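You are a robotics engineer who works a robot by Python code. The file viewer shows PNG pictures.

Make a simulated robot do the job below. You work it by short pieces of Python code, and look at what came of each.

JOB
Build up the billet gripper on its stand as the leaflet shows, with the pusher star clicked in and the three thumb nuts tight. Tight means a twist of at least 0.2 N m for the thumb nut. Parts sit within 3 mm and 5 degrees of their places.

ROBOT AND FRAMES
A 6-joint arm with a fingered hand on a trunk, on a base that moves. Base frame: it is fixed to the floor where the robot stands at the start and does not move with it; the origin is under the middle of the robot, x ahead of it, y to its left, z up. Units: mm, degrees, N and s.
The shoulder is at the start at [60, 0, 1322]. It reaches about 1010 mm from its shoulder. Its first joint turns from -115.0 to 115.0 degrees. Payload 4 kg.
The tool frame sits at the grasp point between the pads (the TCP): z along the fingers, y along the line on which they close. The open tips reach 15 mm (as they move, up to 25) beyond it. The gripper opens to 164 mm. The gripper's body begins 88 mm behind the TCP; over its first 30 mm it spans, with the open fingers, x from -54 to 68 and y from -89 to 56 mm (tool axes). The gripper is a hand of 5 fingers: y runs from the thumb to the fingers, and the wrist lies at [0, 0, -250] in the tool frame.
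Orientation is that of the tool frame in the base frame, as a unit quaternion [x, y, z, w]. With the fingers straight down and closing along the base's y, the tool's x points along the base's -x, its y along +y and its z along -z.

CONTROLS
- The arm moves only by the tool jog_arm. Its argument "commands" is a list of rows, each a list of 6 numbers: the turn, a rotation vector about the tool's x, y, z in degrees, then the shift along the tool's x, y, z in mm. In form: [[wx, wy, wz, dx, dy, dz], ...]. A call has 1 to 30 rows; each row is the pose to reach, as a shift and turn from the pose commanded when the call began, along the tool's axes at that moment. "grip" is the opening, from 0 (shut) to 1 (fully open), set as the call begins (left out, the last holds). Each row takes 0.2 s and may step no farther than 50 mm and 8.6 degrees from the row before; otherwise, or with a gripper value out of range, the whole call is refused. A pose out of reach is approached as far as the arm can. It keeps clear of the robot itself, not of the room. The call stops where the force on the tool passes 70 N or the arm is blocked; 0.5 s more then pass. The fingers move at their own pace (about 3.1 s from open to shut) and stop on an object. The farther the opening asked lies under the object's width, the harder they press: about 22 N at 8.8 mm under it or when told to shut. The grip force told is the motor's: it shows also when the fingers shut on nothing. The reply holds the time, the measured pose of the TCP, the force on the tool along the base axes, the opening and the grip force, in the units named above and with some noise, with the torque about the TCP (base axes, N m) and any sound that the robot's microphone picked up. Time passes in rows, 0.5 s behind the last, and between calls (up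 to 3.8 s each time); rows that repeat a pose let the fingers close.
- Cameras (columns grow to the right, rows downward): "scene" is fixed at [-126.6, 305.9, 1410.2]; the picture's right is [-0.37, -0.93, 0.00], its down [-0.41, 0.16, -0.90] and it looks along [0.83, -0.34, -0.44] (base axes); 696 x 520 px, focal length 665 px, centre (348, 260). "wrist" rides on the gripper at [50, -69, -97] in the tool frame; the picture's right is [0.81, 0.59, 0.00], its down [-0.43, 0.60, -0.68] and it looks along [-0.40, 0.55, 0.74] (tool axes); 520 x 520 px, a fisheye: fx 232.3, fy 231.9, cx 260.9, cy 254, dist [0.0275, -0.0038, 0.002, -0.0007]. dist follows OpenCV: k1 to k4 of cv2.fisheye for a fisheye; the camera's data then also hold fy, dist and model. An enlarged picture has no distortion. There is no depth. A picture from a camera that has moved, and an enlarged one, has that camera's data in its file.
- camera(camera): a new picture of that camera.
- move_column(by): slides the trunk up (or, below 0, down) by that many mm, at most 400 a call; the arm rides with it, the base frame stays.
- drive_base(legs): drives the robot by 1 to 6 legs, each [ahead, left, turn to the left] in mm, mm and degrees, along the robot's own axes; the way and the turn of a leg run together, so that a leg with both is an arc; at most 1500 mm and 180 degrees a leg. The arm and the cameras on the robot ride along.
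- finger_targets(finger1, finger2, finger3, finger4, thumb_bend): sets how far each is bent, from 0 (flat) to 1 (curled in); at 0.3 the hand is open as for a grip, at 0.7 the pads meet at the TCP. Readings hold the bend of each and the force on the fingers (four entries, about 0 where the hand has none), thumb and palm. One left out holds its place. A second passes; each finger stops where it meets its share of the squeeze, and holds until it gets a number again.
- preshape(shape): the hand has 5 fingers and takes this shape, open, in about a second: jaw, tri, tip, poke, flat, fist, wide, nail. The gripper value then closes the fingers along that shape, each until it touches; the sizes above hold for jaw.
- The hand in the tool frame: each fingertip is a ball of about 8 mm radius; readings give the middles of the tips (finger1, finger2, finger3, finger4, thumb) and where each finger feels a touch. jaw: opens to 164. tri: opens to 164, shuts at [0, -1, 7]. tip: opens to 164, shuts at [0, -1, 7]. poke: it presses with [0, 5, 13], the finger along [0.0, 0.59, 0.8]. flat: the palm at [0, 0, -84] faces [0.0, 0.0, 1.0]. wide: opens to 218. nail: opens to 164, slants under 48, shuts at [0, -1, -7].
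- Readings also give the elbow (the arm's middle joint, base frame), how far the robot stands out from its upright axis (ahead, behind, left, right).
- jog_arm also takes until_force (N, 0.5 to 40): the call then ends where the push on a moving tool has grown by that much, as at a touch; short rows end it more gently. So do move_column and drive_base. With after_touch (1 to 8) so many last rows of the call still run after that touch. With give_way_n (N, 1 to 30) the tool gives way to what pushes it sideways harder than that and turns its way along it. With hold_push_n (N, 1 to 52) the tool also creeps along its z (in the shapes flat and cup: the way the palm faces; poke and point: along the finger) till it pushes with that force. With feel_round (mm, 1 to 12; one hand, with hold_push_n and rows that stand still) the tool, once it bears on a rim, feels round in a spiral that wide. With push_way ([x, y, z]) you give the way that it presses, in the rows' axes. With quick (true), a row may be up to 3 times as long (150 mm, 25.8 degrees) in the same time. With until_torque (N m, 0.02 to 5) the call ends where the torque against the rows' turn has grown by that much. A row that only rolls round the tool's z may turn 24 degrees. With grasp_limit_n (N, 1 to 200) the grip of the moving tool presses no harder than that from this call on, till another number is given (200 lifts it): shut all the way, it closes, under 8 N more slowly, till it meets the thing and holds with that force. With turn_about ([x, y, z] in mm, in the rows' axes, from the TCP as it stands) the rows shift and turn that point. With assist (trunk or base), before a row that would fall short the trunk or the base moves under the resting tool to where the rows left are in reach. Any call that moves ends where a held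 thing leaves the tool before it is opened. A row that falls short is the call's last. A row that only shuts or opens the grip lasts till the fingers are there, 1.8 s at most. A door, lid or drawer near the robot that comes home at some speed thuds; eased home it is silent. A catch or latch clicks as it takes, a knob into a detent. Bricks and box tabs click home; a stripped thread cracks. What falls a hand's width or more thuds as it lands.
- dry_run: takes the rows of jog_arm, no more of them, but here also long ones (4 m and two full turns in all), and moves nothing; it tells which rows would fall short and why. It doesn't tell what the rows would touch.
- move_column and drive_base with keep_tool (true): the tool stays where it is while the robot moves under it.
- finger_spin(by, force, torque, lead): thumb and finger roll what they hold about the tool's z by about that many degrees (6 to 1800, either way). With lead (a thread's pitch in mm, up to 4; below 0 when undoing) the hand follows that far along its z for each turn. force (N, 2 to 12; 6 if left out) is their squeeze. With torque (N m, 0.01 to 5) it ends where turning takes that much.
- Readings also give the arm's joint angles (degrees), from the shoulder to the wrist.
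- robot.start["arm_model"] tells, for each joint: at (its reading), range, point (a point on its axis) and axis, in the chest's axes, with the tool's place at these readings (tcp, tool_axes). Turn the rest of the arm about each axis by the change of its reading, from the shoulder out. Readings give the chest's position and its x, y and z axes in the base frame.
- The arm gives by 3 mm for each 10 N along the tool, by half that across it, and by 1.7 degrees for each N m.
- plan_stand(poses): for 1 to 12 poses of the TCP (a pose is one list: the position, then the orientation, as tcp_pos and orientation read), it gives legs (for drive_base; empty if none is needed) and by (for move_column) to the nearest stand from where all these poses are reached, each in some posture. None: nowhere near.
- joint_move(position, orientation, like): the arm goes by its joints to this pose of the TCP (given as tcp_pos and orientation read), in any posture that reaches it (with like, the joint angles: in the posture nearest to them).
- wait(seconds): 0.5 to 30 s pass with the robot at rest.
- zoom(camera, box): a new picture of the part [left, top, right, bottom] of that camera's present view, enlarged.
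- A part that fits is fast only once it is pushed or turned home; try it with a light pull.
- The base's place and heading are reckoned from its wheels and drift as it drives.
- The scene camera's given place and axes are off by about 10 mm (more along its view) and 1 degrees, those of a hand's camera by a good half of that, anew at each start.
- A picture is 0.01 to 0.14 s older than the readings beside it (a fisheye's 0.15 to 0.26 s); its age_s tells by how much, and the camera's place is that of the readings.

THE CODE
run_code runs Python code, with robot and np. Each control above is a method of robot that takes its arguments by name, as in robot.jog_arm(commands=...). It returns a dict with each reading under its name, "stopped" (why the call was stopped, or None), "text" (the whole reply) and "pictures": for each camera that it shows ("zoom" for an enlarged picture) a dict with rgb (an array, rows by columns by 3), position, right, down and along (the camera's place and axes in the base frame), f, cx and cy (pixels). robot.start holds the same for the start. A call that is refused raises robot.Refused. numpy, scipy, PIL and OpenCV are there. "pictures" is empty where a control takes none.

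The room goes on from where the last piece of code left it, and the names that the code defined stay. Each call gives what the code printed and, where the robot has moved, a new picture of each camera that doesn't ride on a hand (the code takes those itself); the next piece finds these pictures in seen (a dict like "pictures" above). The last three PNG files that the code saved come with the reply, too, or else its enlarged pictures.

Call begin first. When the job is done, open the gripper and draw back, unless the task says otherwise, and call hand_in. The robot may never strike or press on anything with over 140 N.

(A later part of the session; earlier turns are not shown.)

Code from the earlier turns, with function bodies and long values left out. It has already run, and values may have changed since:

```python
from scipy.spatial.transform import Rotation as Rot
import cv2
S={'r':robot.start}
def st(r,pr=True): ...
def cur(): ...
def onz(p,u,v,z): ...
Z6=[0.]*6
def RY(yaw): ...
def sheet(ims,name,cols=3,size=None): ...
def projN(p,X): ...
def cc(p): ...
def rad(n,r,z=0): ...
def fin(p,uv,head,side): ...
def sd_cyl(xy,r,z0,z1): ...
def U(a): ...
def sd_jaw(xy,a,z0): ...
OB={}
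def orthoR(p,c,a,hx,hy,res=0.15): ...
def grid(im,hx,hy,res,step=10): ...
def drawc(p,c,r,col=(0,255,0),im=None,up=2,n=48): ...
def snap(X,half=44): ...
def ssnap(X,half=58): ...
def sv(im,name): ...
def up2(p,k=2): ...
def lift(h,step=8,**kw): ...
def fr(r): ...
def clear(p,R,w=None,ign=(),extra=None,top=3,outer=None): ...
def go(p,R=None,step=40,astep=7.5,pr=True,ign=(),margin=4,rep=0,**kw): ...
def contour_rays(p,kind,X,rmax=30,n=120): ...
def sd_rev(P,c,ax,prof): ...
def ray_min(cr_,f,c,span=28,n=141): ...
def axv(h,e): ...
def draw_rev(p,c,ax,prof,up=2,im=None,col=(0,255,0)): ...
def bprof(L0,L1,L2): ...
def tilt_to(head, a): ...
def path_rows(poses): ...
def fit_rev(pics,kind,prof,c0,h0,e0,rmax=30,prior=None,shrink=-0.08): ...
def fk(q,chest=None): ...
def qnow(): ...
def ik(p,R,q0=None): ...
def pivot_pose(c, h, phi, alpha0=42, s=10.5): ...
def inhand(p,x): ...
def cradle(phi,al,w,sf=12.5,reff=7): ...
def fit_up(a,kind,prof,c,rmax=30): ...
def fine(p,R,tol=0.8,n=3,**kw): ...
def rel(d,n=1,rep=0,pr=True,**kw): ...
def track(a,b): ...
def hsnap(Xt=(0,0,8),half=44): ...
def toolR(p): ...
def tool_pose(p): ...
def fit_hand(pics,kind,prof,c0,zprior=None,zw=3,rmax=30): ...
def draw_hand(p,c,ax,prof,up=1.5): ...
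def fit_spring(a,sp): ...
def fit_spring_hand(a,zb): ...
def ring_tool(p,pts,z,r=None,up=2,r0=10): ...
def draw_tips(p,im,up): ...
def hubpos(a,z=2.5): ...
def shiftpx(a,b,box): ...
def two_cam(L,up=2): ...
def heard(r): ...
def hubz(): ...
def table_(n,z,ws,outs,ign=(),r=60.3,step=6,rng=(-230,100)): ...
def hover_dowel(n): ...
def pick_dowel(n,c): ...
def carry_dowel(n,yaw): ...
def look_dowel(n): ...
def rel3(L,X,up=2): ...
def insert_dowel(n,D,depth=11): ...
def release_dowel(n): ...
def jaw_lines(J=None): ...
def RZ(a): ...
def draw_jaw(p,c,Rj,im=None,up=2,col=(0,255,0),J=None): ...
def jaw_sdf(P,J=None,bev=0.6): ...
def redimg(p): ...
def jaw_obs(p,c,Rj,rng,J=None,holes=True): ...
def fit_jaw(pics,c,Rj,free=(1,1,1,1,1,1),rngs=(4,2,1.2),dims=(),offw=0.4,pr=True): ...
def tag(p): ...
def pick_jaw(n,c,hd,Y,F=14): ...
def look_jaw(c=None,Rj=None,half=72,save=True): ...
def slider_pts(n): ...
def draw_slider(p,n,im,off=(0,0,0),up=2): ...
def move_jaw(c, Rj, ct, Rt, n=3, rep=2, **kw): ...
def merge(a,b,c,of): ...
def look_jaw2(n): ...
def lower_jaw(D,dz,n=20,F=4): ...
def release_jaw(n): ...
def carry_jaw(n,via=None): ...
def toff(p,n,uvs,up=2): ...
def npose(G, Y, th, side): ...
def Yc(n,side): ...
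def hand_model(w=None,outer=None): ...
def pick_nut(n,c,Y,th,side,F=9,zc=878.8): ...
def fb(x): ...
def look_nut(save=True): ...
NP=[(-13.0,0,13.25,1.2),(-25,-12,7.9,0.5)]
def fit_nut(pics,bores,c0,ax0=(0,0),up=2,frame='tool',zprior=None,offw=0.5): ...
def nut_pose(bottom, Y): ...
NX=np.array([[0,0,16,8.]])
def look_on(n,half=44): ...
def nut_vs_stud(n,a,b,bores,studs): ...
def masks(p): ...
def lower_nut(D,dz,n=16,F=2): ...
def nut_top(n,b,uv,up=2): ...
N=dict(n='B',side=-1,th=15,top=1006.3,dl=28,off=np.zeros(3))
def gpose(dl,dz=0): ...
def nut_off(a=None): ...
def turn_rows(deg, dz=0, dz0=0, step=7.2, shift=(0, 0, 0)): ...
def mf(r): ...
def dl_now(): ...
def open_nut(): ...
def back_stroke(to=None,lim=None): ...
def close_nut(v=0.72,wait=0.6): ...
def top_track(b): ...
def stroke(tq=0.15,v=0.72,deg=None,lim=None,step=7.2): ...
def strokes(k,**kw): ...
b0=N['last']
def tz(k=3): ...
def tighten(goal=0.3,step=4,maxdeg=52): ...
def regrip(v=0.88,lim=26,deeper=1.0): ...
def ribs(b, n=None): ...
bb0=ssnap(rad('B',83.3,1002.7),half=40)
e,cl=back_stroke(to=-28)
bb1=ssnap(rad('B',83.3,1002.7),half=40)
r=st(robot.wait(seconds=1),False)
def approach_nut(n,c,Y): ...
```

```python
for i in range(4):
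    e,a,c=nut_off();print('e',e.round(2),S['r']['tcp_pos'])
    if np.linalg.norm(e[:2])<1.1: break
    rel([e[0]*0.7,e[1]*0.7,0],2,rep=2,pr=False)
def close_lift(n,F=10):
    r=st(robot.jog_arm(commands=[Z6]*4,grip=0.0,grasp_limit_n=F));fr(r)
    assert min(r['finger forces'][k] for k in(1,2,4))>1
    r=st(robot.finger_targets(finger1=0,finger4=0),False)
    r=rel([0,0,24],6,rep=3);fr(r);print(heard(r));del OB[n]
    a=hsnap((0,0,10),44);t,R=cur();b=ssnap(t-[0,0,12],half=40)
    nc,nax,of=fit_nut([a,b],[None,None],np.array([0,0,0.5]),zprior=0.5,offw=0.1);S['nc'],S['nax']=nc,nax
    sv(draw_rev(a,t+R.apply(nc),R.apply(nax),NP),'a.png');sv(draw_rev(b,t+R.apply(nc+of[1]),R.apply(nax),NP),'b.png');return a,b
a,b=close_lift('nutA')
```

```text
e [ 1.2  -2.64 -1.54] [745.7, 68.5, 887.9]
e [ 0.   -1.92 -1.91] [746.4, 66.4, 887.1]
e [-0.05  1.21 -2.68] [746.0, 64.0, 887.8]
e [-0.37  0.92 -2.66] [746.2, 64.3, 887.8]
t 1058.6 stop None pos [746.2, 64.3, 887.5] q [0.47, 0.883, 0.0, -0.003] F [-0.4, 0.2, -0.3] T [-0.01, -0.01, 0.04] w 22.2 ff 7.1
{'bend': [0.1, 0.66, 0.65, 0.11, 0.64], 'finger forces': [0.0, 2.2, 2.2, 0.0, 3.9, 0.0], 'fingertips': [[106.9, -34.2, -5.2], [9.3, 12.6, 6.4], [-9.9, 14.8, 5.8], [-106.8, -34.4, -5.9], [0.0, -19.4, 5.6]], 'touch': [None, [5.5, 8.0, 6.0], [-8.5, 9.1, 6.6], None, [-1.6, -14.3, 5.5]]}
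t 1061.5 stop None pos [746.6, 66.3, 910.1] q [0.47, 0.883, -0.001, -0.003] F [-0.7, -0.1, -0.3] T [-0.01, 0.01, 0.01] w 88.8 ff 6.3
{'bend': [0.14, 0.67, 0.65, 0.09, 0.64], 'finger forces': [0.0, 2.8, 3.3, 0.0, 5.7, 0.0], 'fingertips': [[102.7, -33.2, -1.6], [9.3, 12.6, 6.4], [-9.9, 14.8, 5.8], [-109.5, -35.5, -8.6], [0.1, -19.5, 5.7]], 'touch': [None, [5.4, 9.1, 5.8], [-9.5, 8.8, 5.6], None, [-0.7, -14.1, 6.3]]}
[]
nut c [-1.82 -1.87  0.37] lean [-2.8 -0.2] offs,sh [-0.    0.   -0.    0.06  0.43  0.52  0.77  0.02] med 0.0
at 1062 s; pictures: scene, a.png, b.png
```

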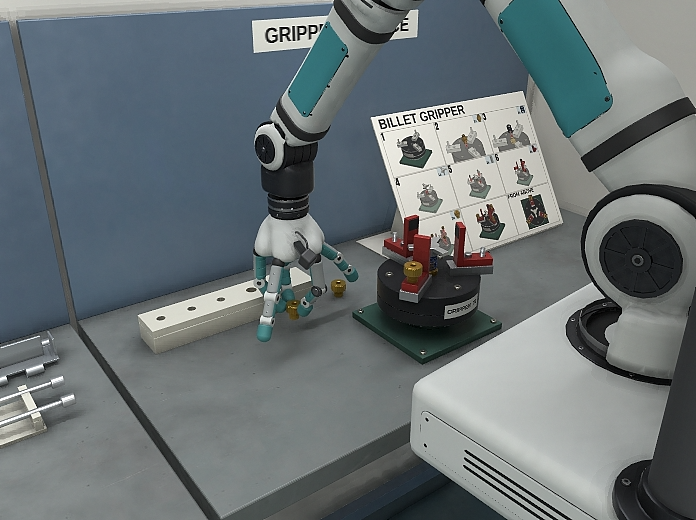

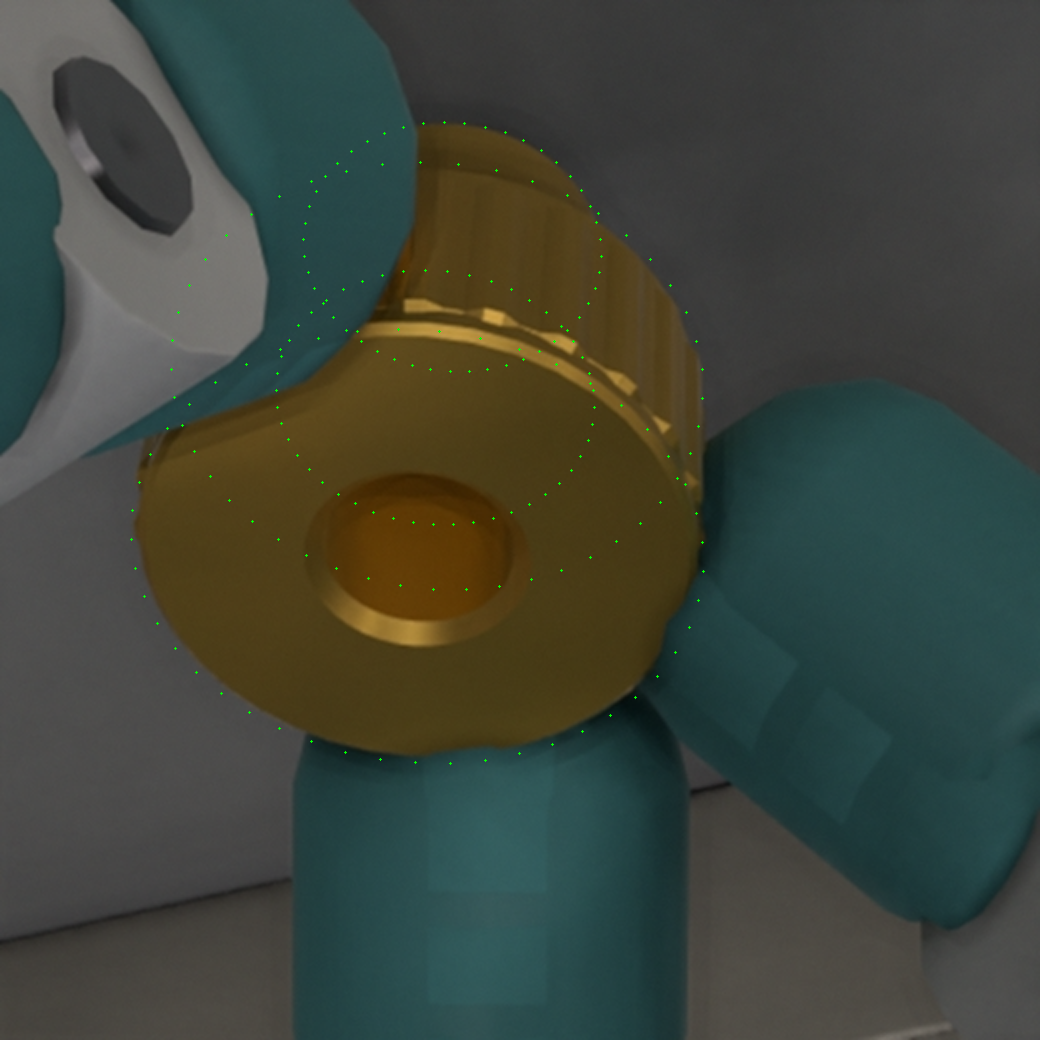

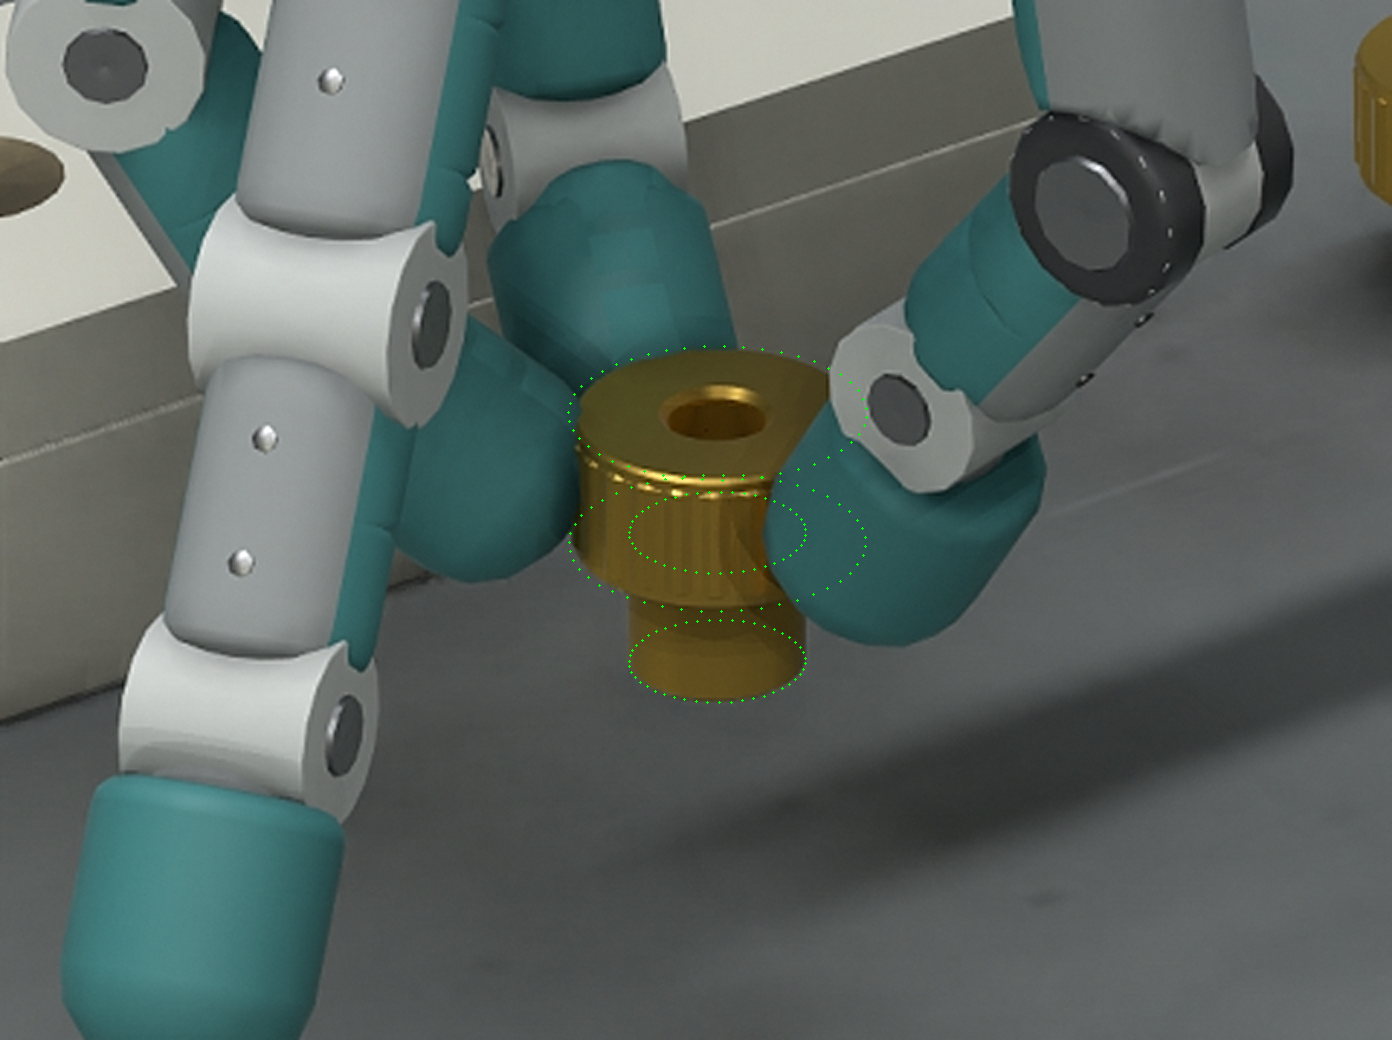

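```python
r=st(robot.wait(seconds=6));fr(r)
a2=hsnap((0,0,10),44)
fit_nut([a],[None],np.array([0,0,2.]),zprior=2.0);fit_nut([a2],[None],np.array([0,0,2.]),zprior=2.0)
sheet([up2(a,1.3),up2(a2,1.3)],'a.png',2)
```

```text
t 1067.5 stop None pos [746.7, 66.3, 910.1] q [0.47, 0.883, 0.0, -0.003] F [-1.1, -0.1, -0.3] T [0.02, -0.03, -0.01] w 88.8 ff 6.2
{'bend': [0.14, 0.67, 0.65, 0.09, 0.64], 'finger forces': [0.0, 2.8, 3.4, 0.1, 5.7, 0.0], 'fingertips': [[102.7, -33.2, -1.6], [9.3, 12.6, 6.4], [-9.9, 14.8, 5.8], [-109.5, -35.5, -8.6], [0.1, -19.5, 5.7]], 'touch': [None, [4.5, 8.5, 6.1], [-8.6, 8.3, 6.0], None, [-0.9, -13.6, 5.8]]}
nut c [-2.68 -0.67  1.9 ] lean [-3.2  1.1] offs,sh [ 0.   -0.   -0.    0.26] med 0.0
nut c [-2.63 -0.67  1.9 ] lean [-3.1  1.4] offs,sh [ 0.   -0.   -0.    0.25] med 0.0
at 1068 s; pictures: scene, a.png
```

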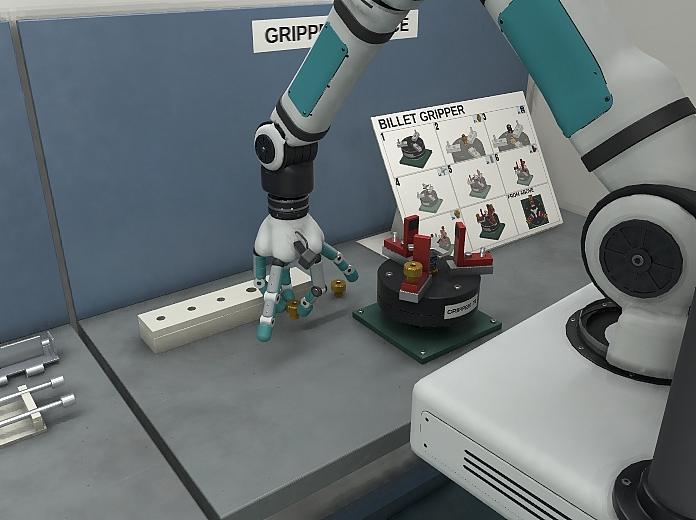

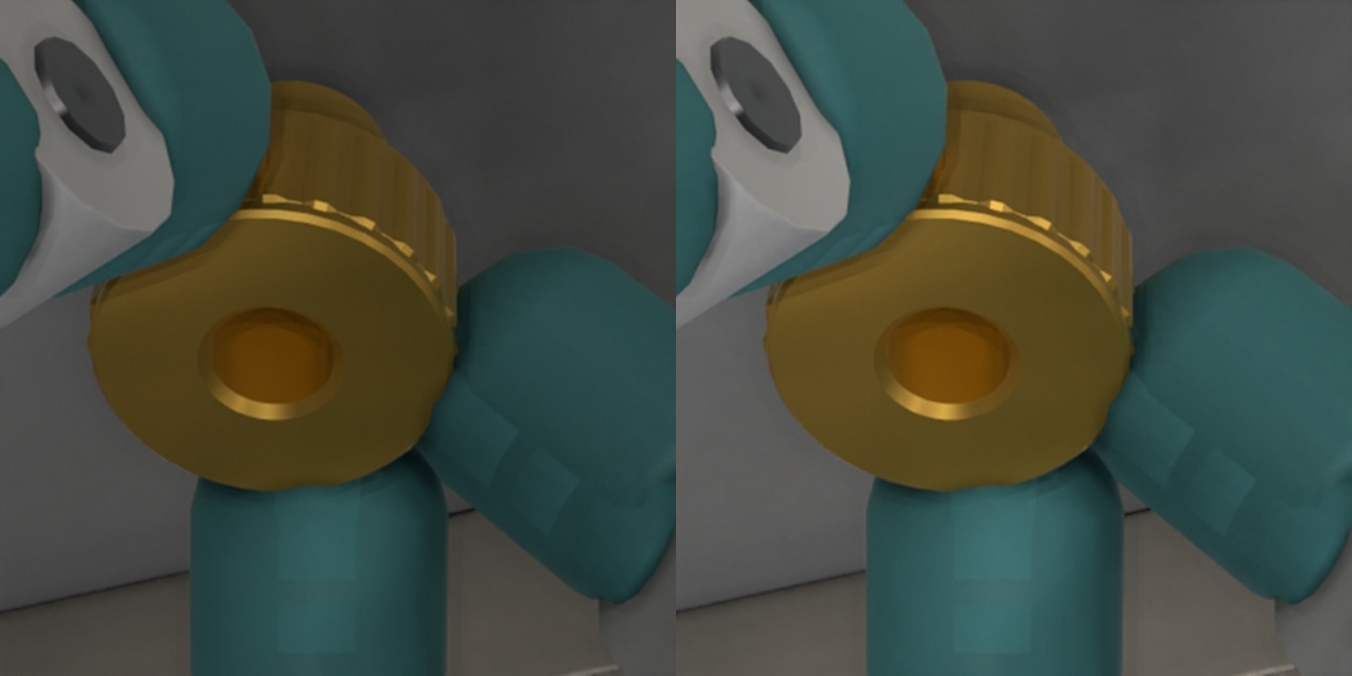

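```python
S['nc']=np.array([-2.5,-0.9,1.7]);v=np.array([-2.9/57.3,0.3/57.3,-1]);S['nax']=v/np.linalg.norm(v);S['extra']=NX+[0,0,3,0]
def carry_nut(n,Y,via=None):
    p,R=cur();go([p[0],p[1],1075],R,step=12,pr=False)
    r=st(robot.finger_targets(finger1=0,finger4=0),False)
    if via: go(via[0],RY(via[1]),step=12,astep=6,pr=False)
    p_,R_=nut_pose(rad(n,83.3,1048),Y);r=go(p_,R_,step=12,astep=6,pr=False,rep=1);fr(r);print(r['joint angles'])
    p_,R_=nut_pose(rad(n,83.3,997),Y);print(clear(p_,R_),clear(p_-[0,0,14],R_))
    r=go(p_,R_,step=6,rep=3,ign=['stud'+n],margin=3,until_force=3)
    return look_on(n)
a,b=carry_nut('A',Yc('A',-1))
```

```text
{'bend': [0.14, 0.67, 0.65, 0.08, 0.64], 'finger forces': [0.0, 2.6, 3.4, 0.1, 5.6, 0.1], 'fingertips': [[103.0, -34.3, -3.7], [9.3, 12.6, 6.4], [-9.9, 14.8, 5.8], [-110.5, -36.4, -10.7], [0.1, -19.5, 5.7]], 'touch': [None, [4.7, 6.7, 5.9], [-8.9, 8.6, 6.0], None, [-0.7, -13.7, 6.8]]}
[15.7, 18.3, 0.0, 102.6, -2.2, 61.7, 62.0]
[(19.6, 'JB'), (20.0, 'JC'), (20.8, 'studA')] [(9.8, 'studA'), (14.8, 'arm1'), (17.5, 'JA')]
t 1078.4 stop None pos [776.5, -115.2, 1024.0] q [0.957, 0.289, -0.024, 0.009] F [0.3, -0.5, -1.3] T [0.0, 0.0, 0.0] w 89.8 ff 6.0
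at 1078 s; pictures: scene, a.png, b.png
```

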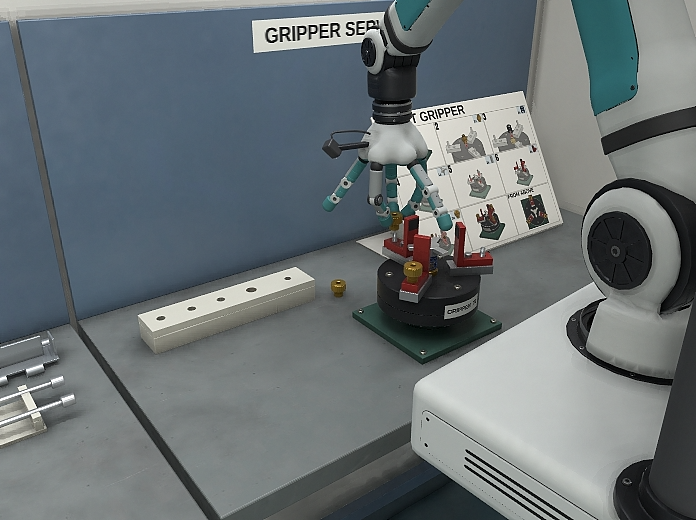

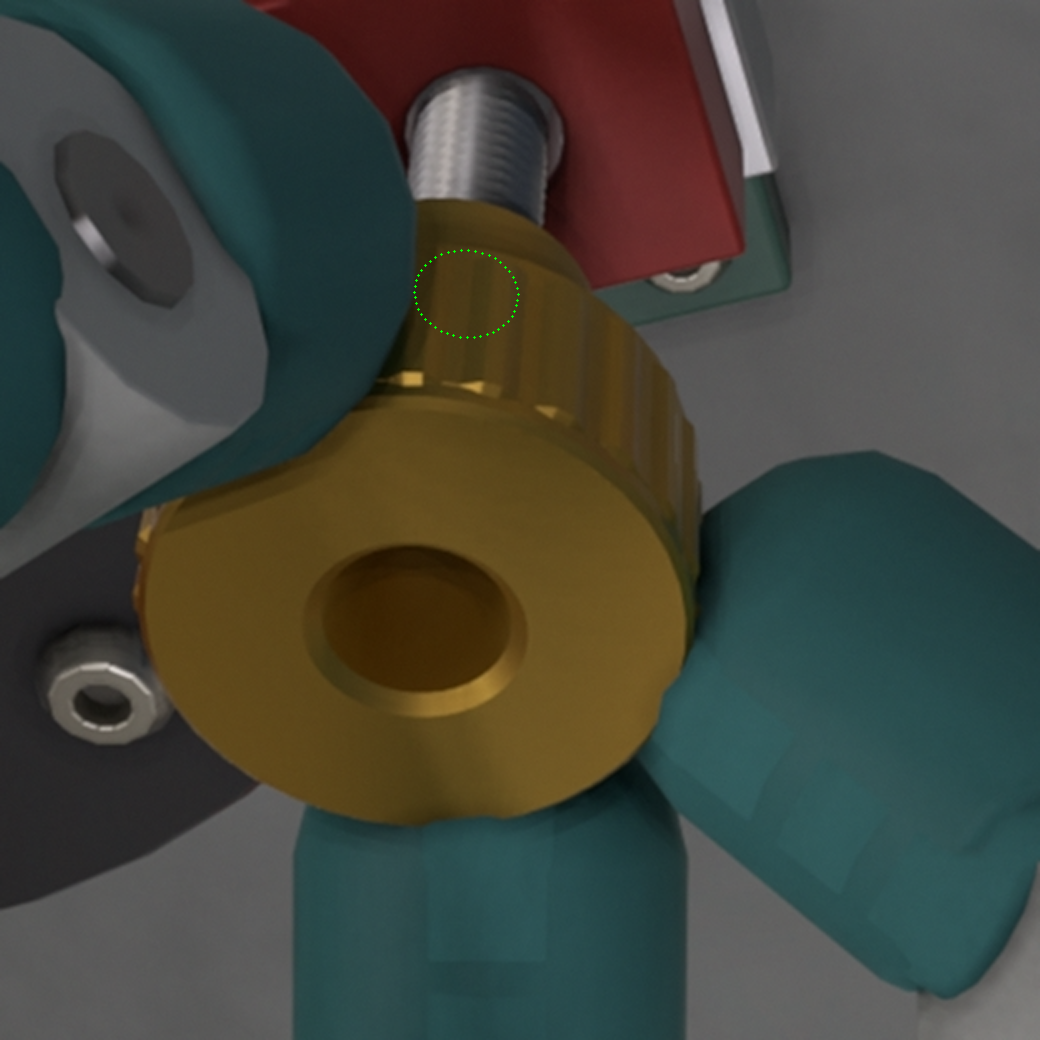

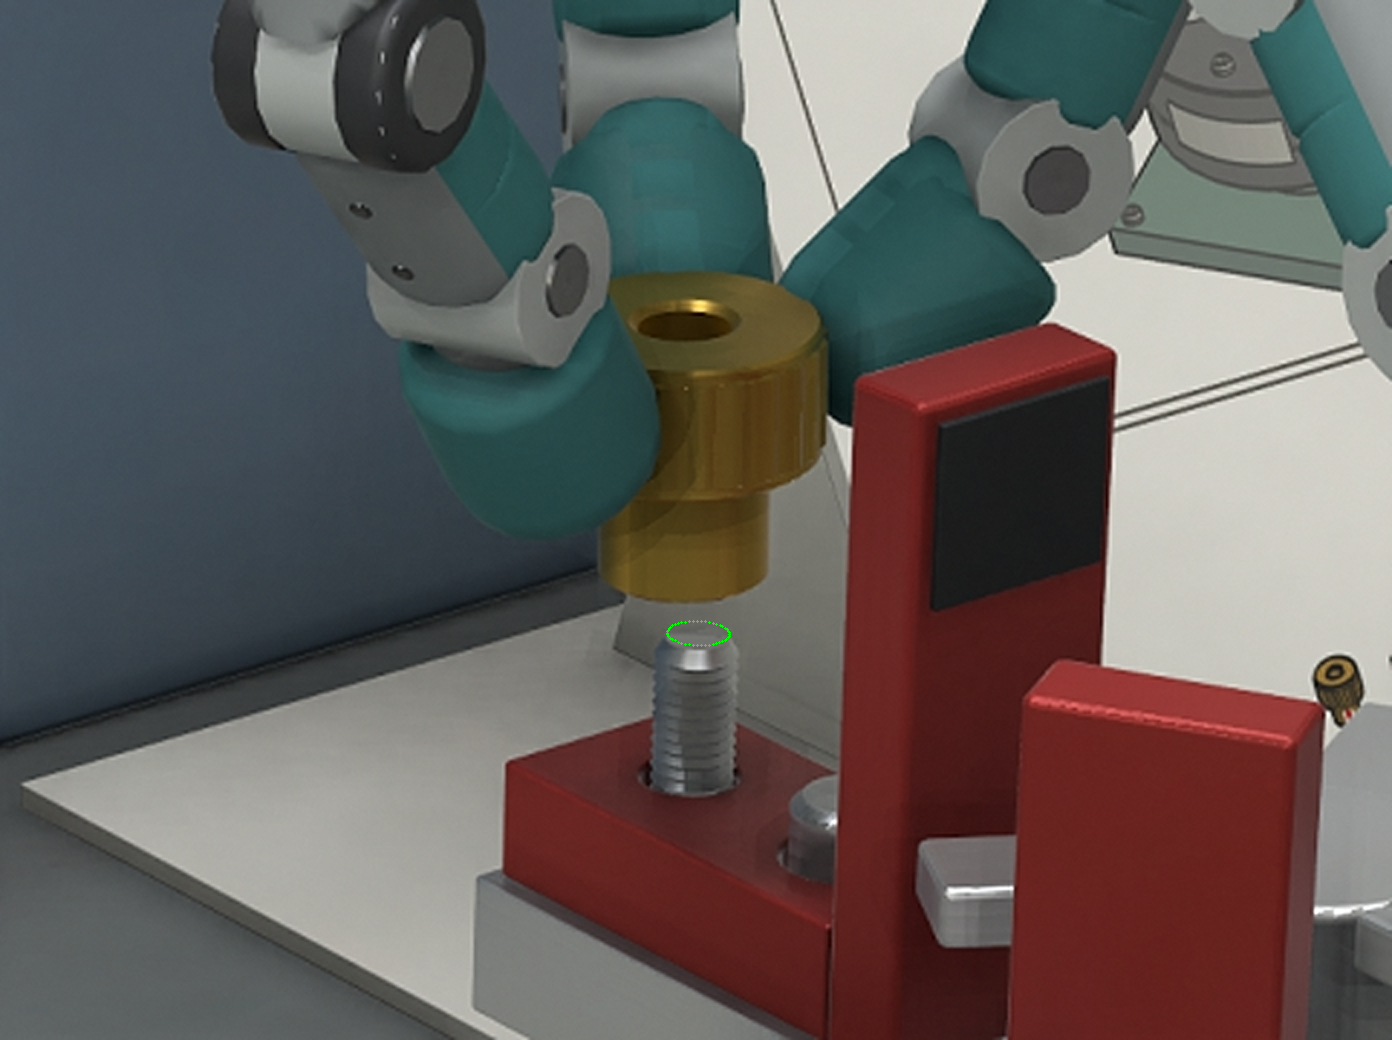

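```python
def stud_px(a,uv): 
    X=onz(cc(a),uv[0]/2,uv[1]/2,976.7);return projN(cc(a),X+[0,0,14])*2
sp=stud_px(a,(481,139));print(sp)
D,axw,B=nut_vs_stud('A',a,b,[(415.5,630),(686,320)],[sp,(698,633)])
```

```text
[467.28973018 272.84438893]
nut c [-1.95 -3.46  1.55] lean [-1.8 -0.6] offs,sh [ 0.    0.   -0.    0.09 -0.31  0.16 -0.11 -0.03] med 0.01
axis world deg [0.6 1.3]
bottom px [445. 328.]
bottom px [683. 571.]
part-target [-0.63  1.75  7.08] res 0.6
at 1078 s; pictures: c.png
```

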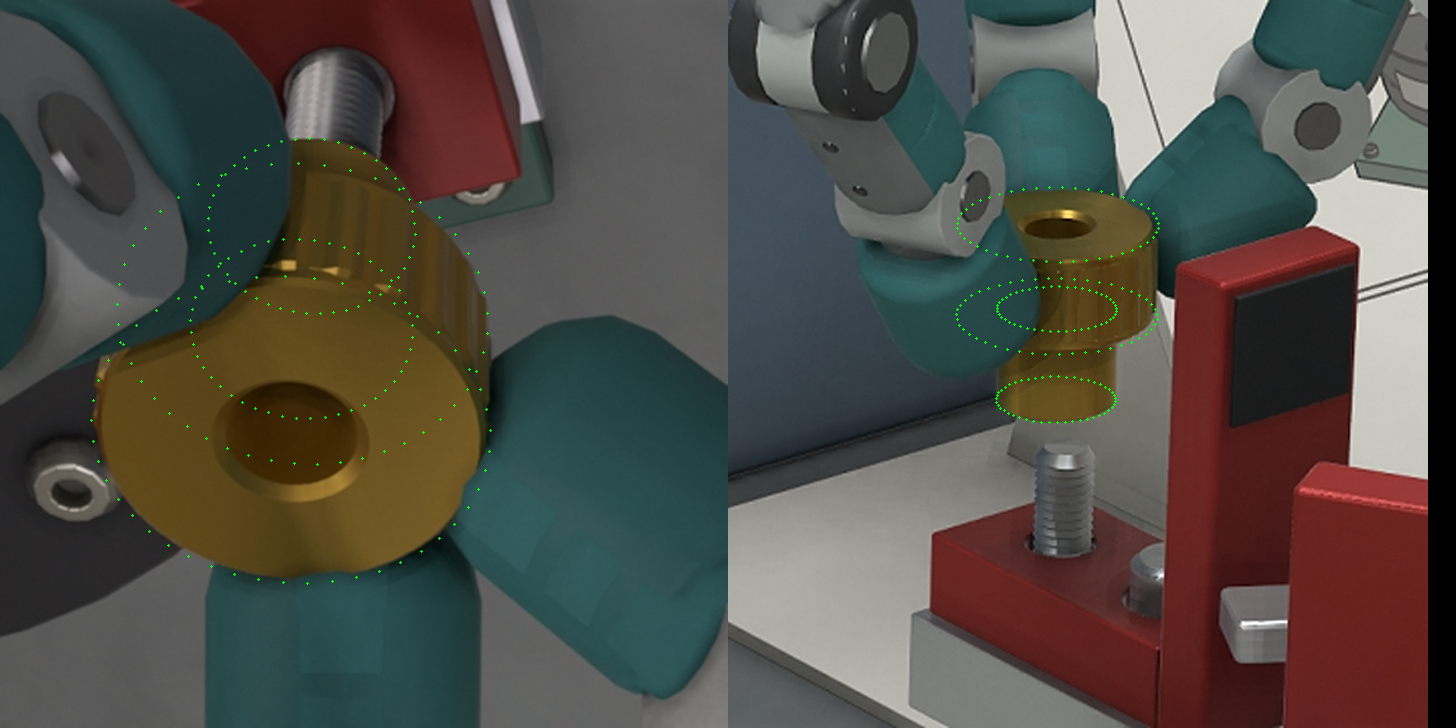

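```python
def straighten(D,axw,B,gap=3.3):
    ax=np.cross(axw,[0,0,1.]);dR=Rot.from_rotvec(ax*0.8)
    return move_jaw(B,Rot.identity(),B-D+[0,0,gap],dR,n=3,rep=3,until_force=3)
r=straighten(D,axw,B)
a,b=look_on('A')
```

```text
t 1079.7 stop None pos [776.3, -118.5, 1019.8] q [0.957, 0.289, -0.013, 0.0] F [0.4, -0.4, -0.1] T [0.03, 0.01, 0.05] w 89.8 ff 5.6
at 1080 s; pictures: scene, a.png, b.png
```

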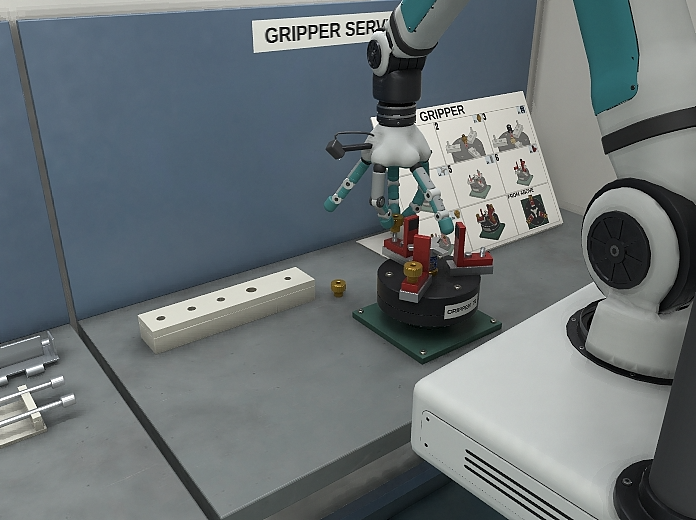

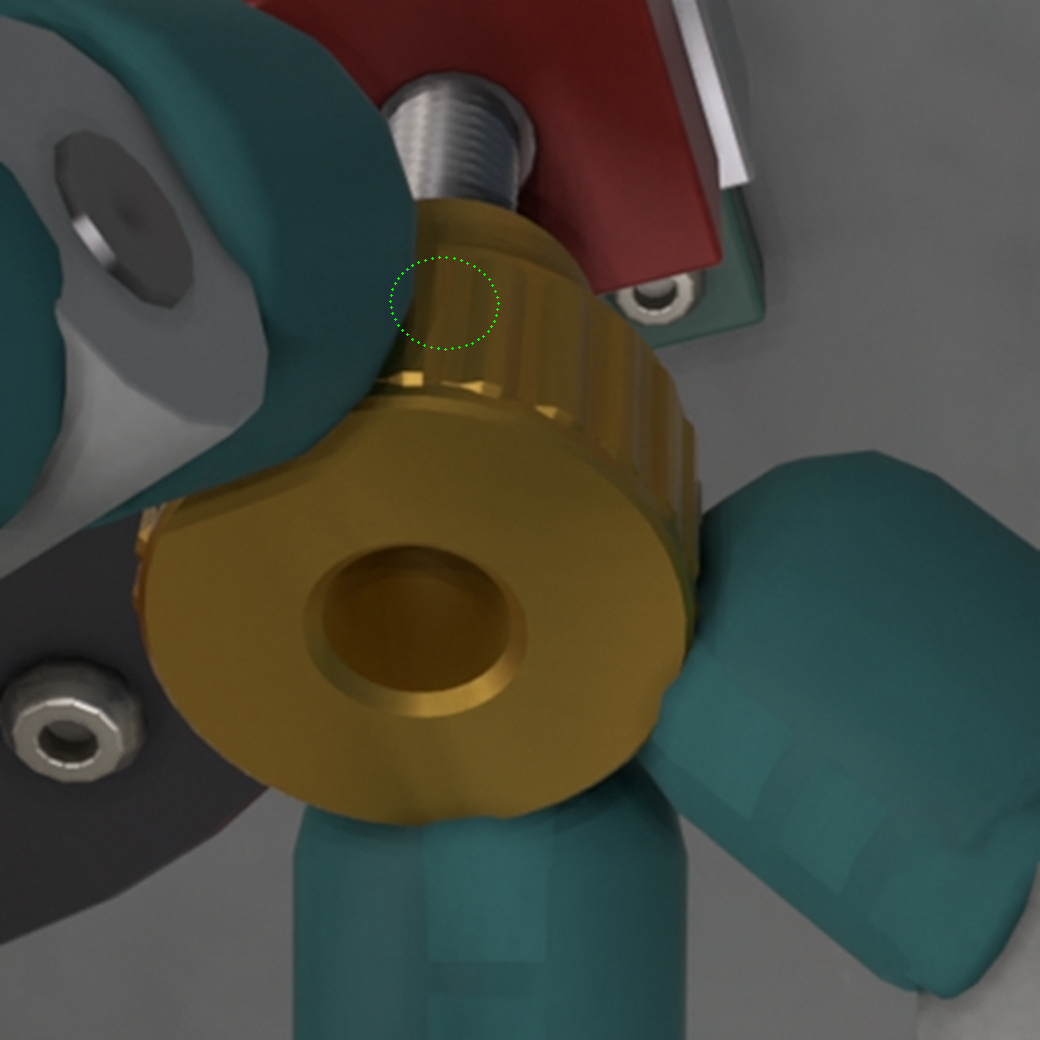

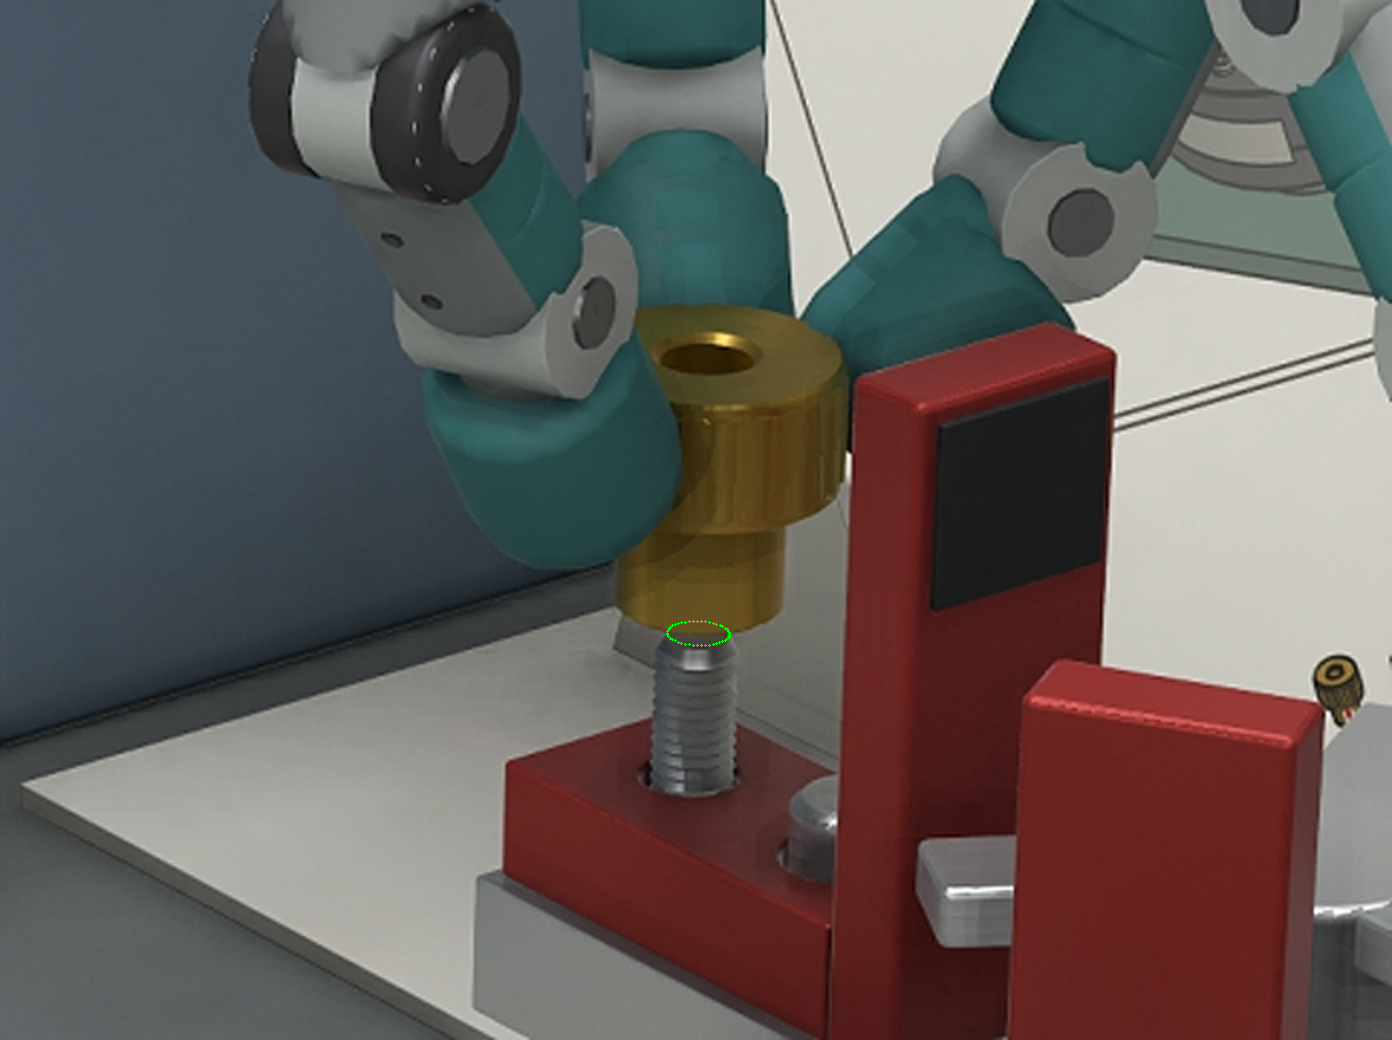

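```python
sp=stud_px(a,(451,144));print(sp)
D=rel3([(a,(445,328),sp),(b,(699,603),(698,633))],rad('A',83.3,990.7))
r=lower_nut(D,D[2]+8.0,n=18)
a,b=look_on('A')
```

```text
[437.84603721 277.82004665]
part-target [ 0.56 -0.65  3.01] res 0.65
t 1083.5 stop None pos [776.5, -116.7, 1010.5] q [0.957, 0.289, -0.015, 0.0] F [-1.0, 0.3, -0.2] T [-0.01, -0.01, 0.01] w 89.8 ff 5.7
{'bend': [0.14, 0.67, 0.65, 0.08, 0.64], 'finger forces': [0.1, 2.5, 3.6, 0.1, 5.5, 0.0], 'fingertips': [[103.0, -34.3, -3.7], [9.3, 12.6, 6.4], [-9.9, 14.8, 5.8], [-110.5, -36.4, -10.7], [0.1, -19.5, 5.7]], 'touch': [None, [5.4, 7.6, 6.4], [-9.0, 8.4, 6.2], None, [-0.3, -14.1, 5.7]]}
[]
at 1084 s; pictures: scene, a.png, b.png
```

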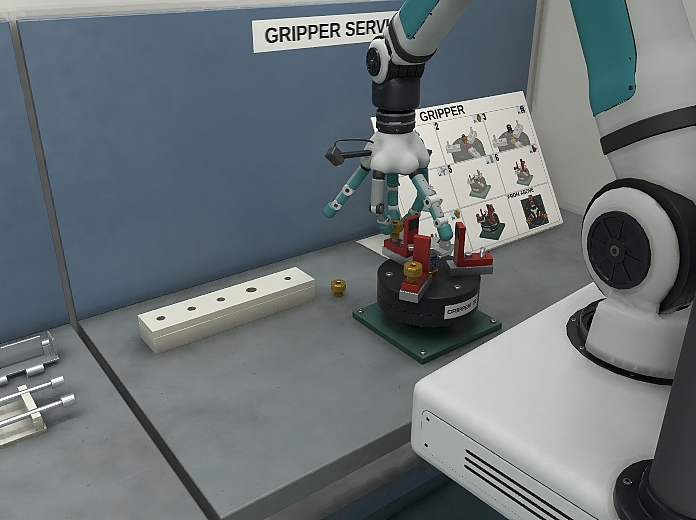

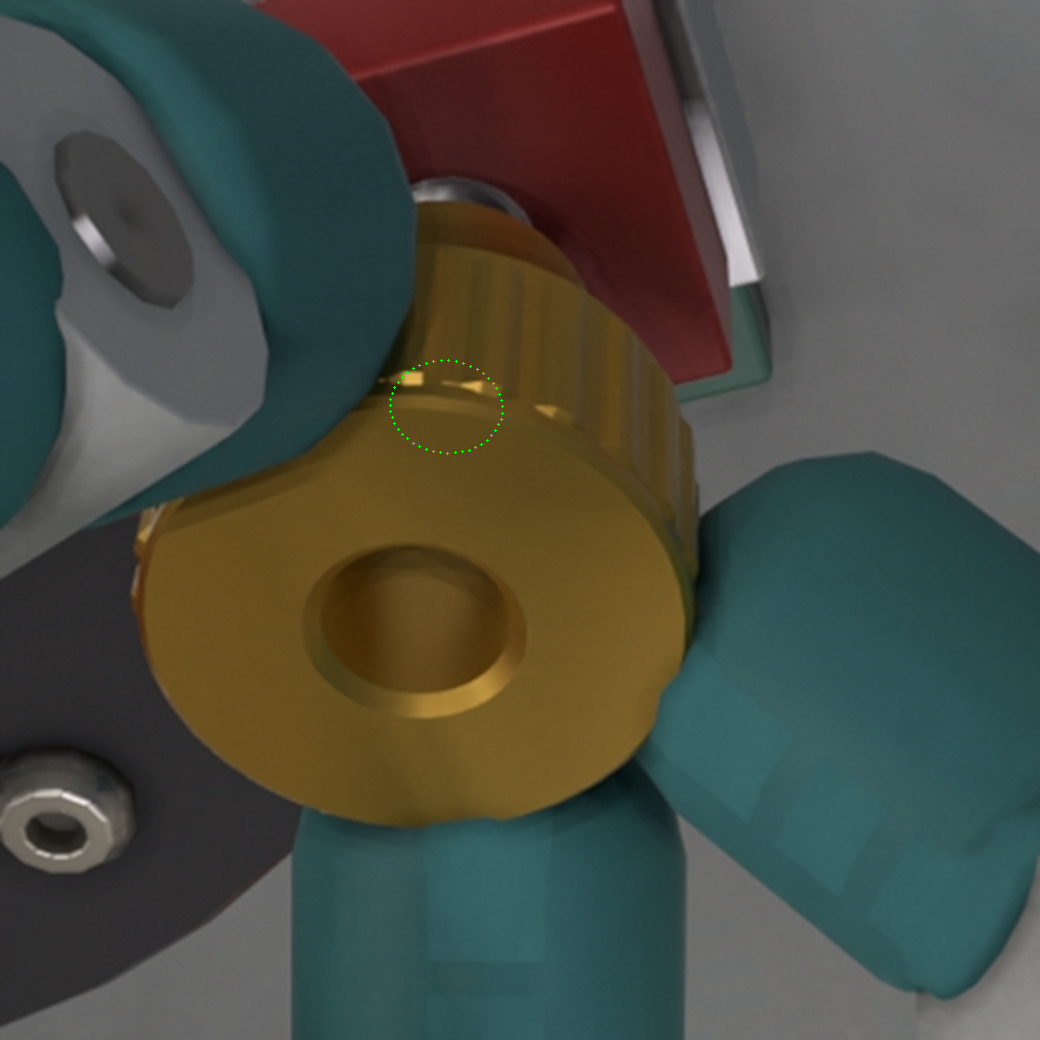

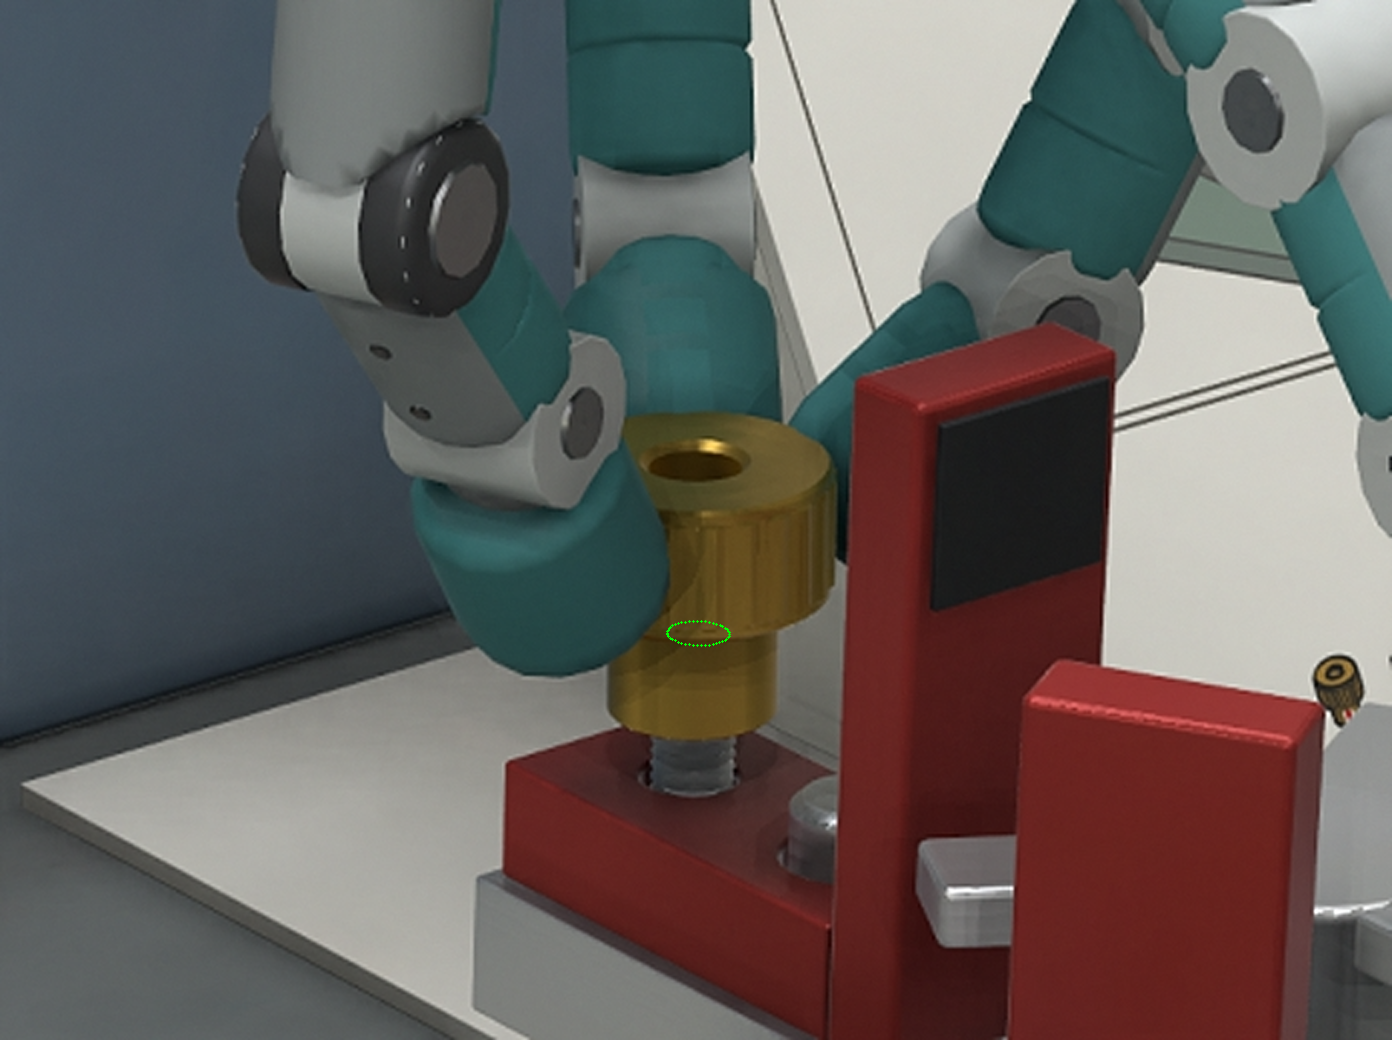

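```python
def setup_strokes(n,side):
    r=st(robot.finger_targets(finger2=0.605,finger3=0.60,thumb_bend=0.61),False);S['extra']=None
    r=st(robot.wait(seconds=0.8),False);print(heard(r))
    rel([0,0,16],4,pr=False);rel([0,0,24],2,pr=False)
    N.update(n=n,side=side,th=15,top=1007.1,dl=28,off=np.zeros(3))
    r=st(robot.finger_targets(**{('finger4' if side<0 else 'finger1'):0.30,('finger1' if side<0 else 'finger4'):0.0}),False)
    k=3 if side<0 else 0
    r=go(*gpose(0,45),step=8,astep=4,pr=False,ign=['stud'+n],grasp_limit_n=10)
    for i in range(8):
        if r['bend'][k]>0.285: break
        r=st(robot.wait(seconds=1),False)
    fr(r)
    for top in (1007.1,1002): print([clear(*gpose(dl,top-N['top']),38,['stud'+n],top=1)[0] for dl in range(-28,29,7)])
    r=go(*gpose(0,14),step=8,astep=3,pr=False,ign=['stud'+n])
    r=go(*gpose(0),step=4,astep=3,rep=2,ign=['stud'+n],until_force=3);print(r['joint angles'])
    print(back_stroke(to=-28));print(S['r']['joint angles'])
    return look_on(n)
a,b=setup_strokes('A',-1)
```

```text
[]
{'bend': [0.0, 0.6, 0.6, 0.3, 0.61], 'finger forces': [0.0, 0.1, 0.1, 0.0, 0.0, 0.1], 'fingertips': [[111.4, -36.4, -10.0], [15.9, 22.3, 5.9], [-16.6, 22.7, 6.9], [-86.4, -28.1, 5.6], [-0.5, -27.1, 7.1]], 'touch': None}
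[(6.2, 'JB'), (4.1, 'JB'), (10.0, 'JB'), (13.3, 'JA'), (13.3, 'JA'), (13.7, 'JA'), (11.3, 'JC'), (4.7, 'JC'), (5.2, 'JC')]
[(6.2, 'JB'), (4.1, 'JB'), (9.1, 'JA'), (8.8, 'JA'), (8.8, 'JA'), (9.2, 'hub'), (10.0, 'JA'), (4.7, 'JC'), (5.2, 'JC')]
t 1093.5 stop None pos [775.5, -115.3, 1006.0] q [0.949, 0.287, -0.123, 0.036] F [0.6, -0.4, 1.0] T [-0.01, -0.04, 0.0] w 97.8 ff 0.1
[13.4, 30.1, 0.0, 97.0, -7.2, 66.1, 66.8]
(array([-0.77454805,  0.9207646 ,  0.50622049]), (3.8, 'JB'))
[16.4, 31.2, 0.0, 95.1, -0.7, 68.5, 88.6]
at 1095 s; pictures: scene, a.png, b.png
```

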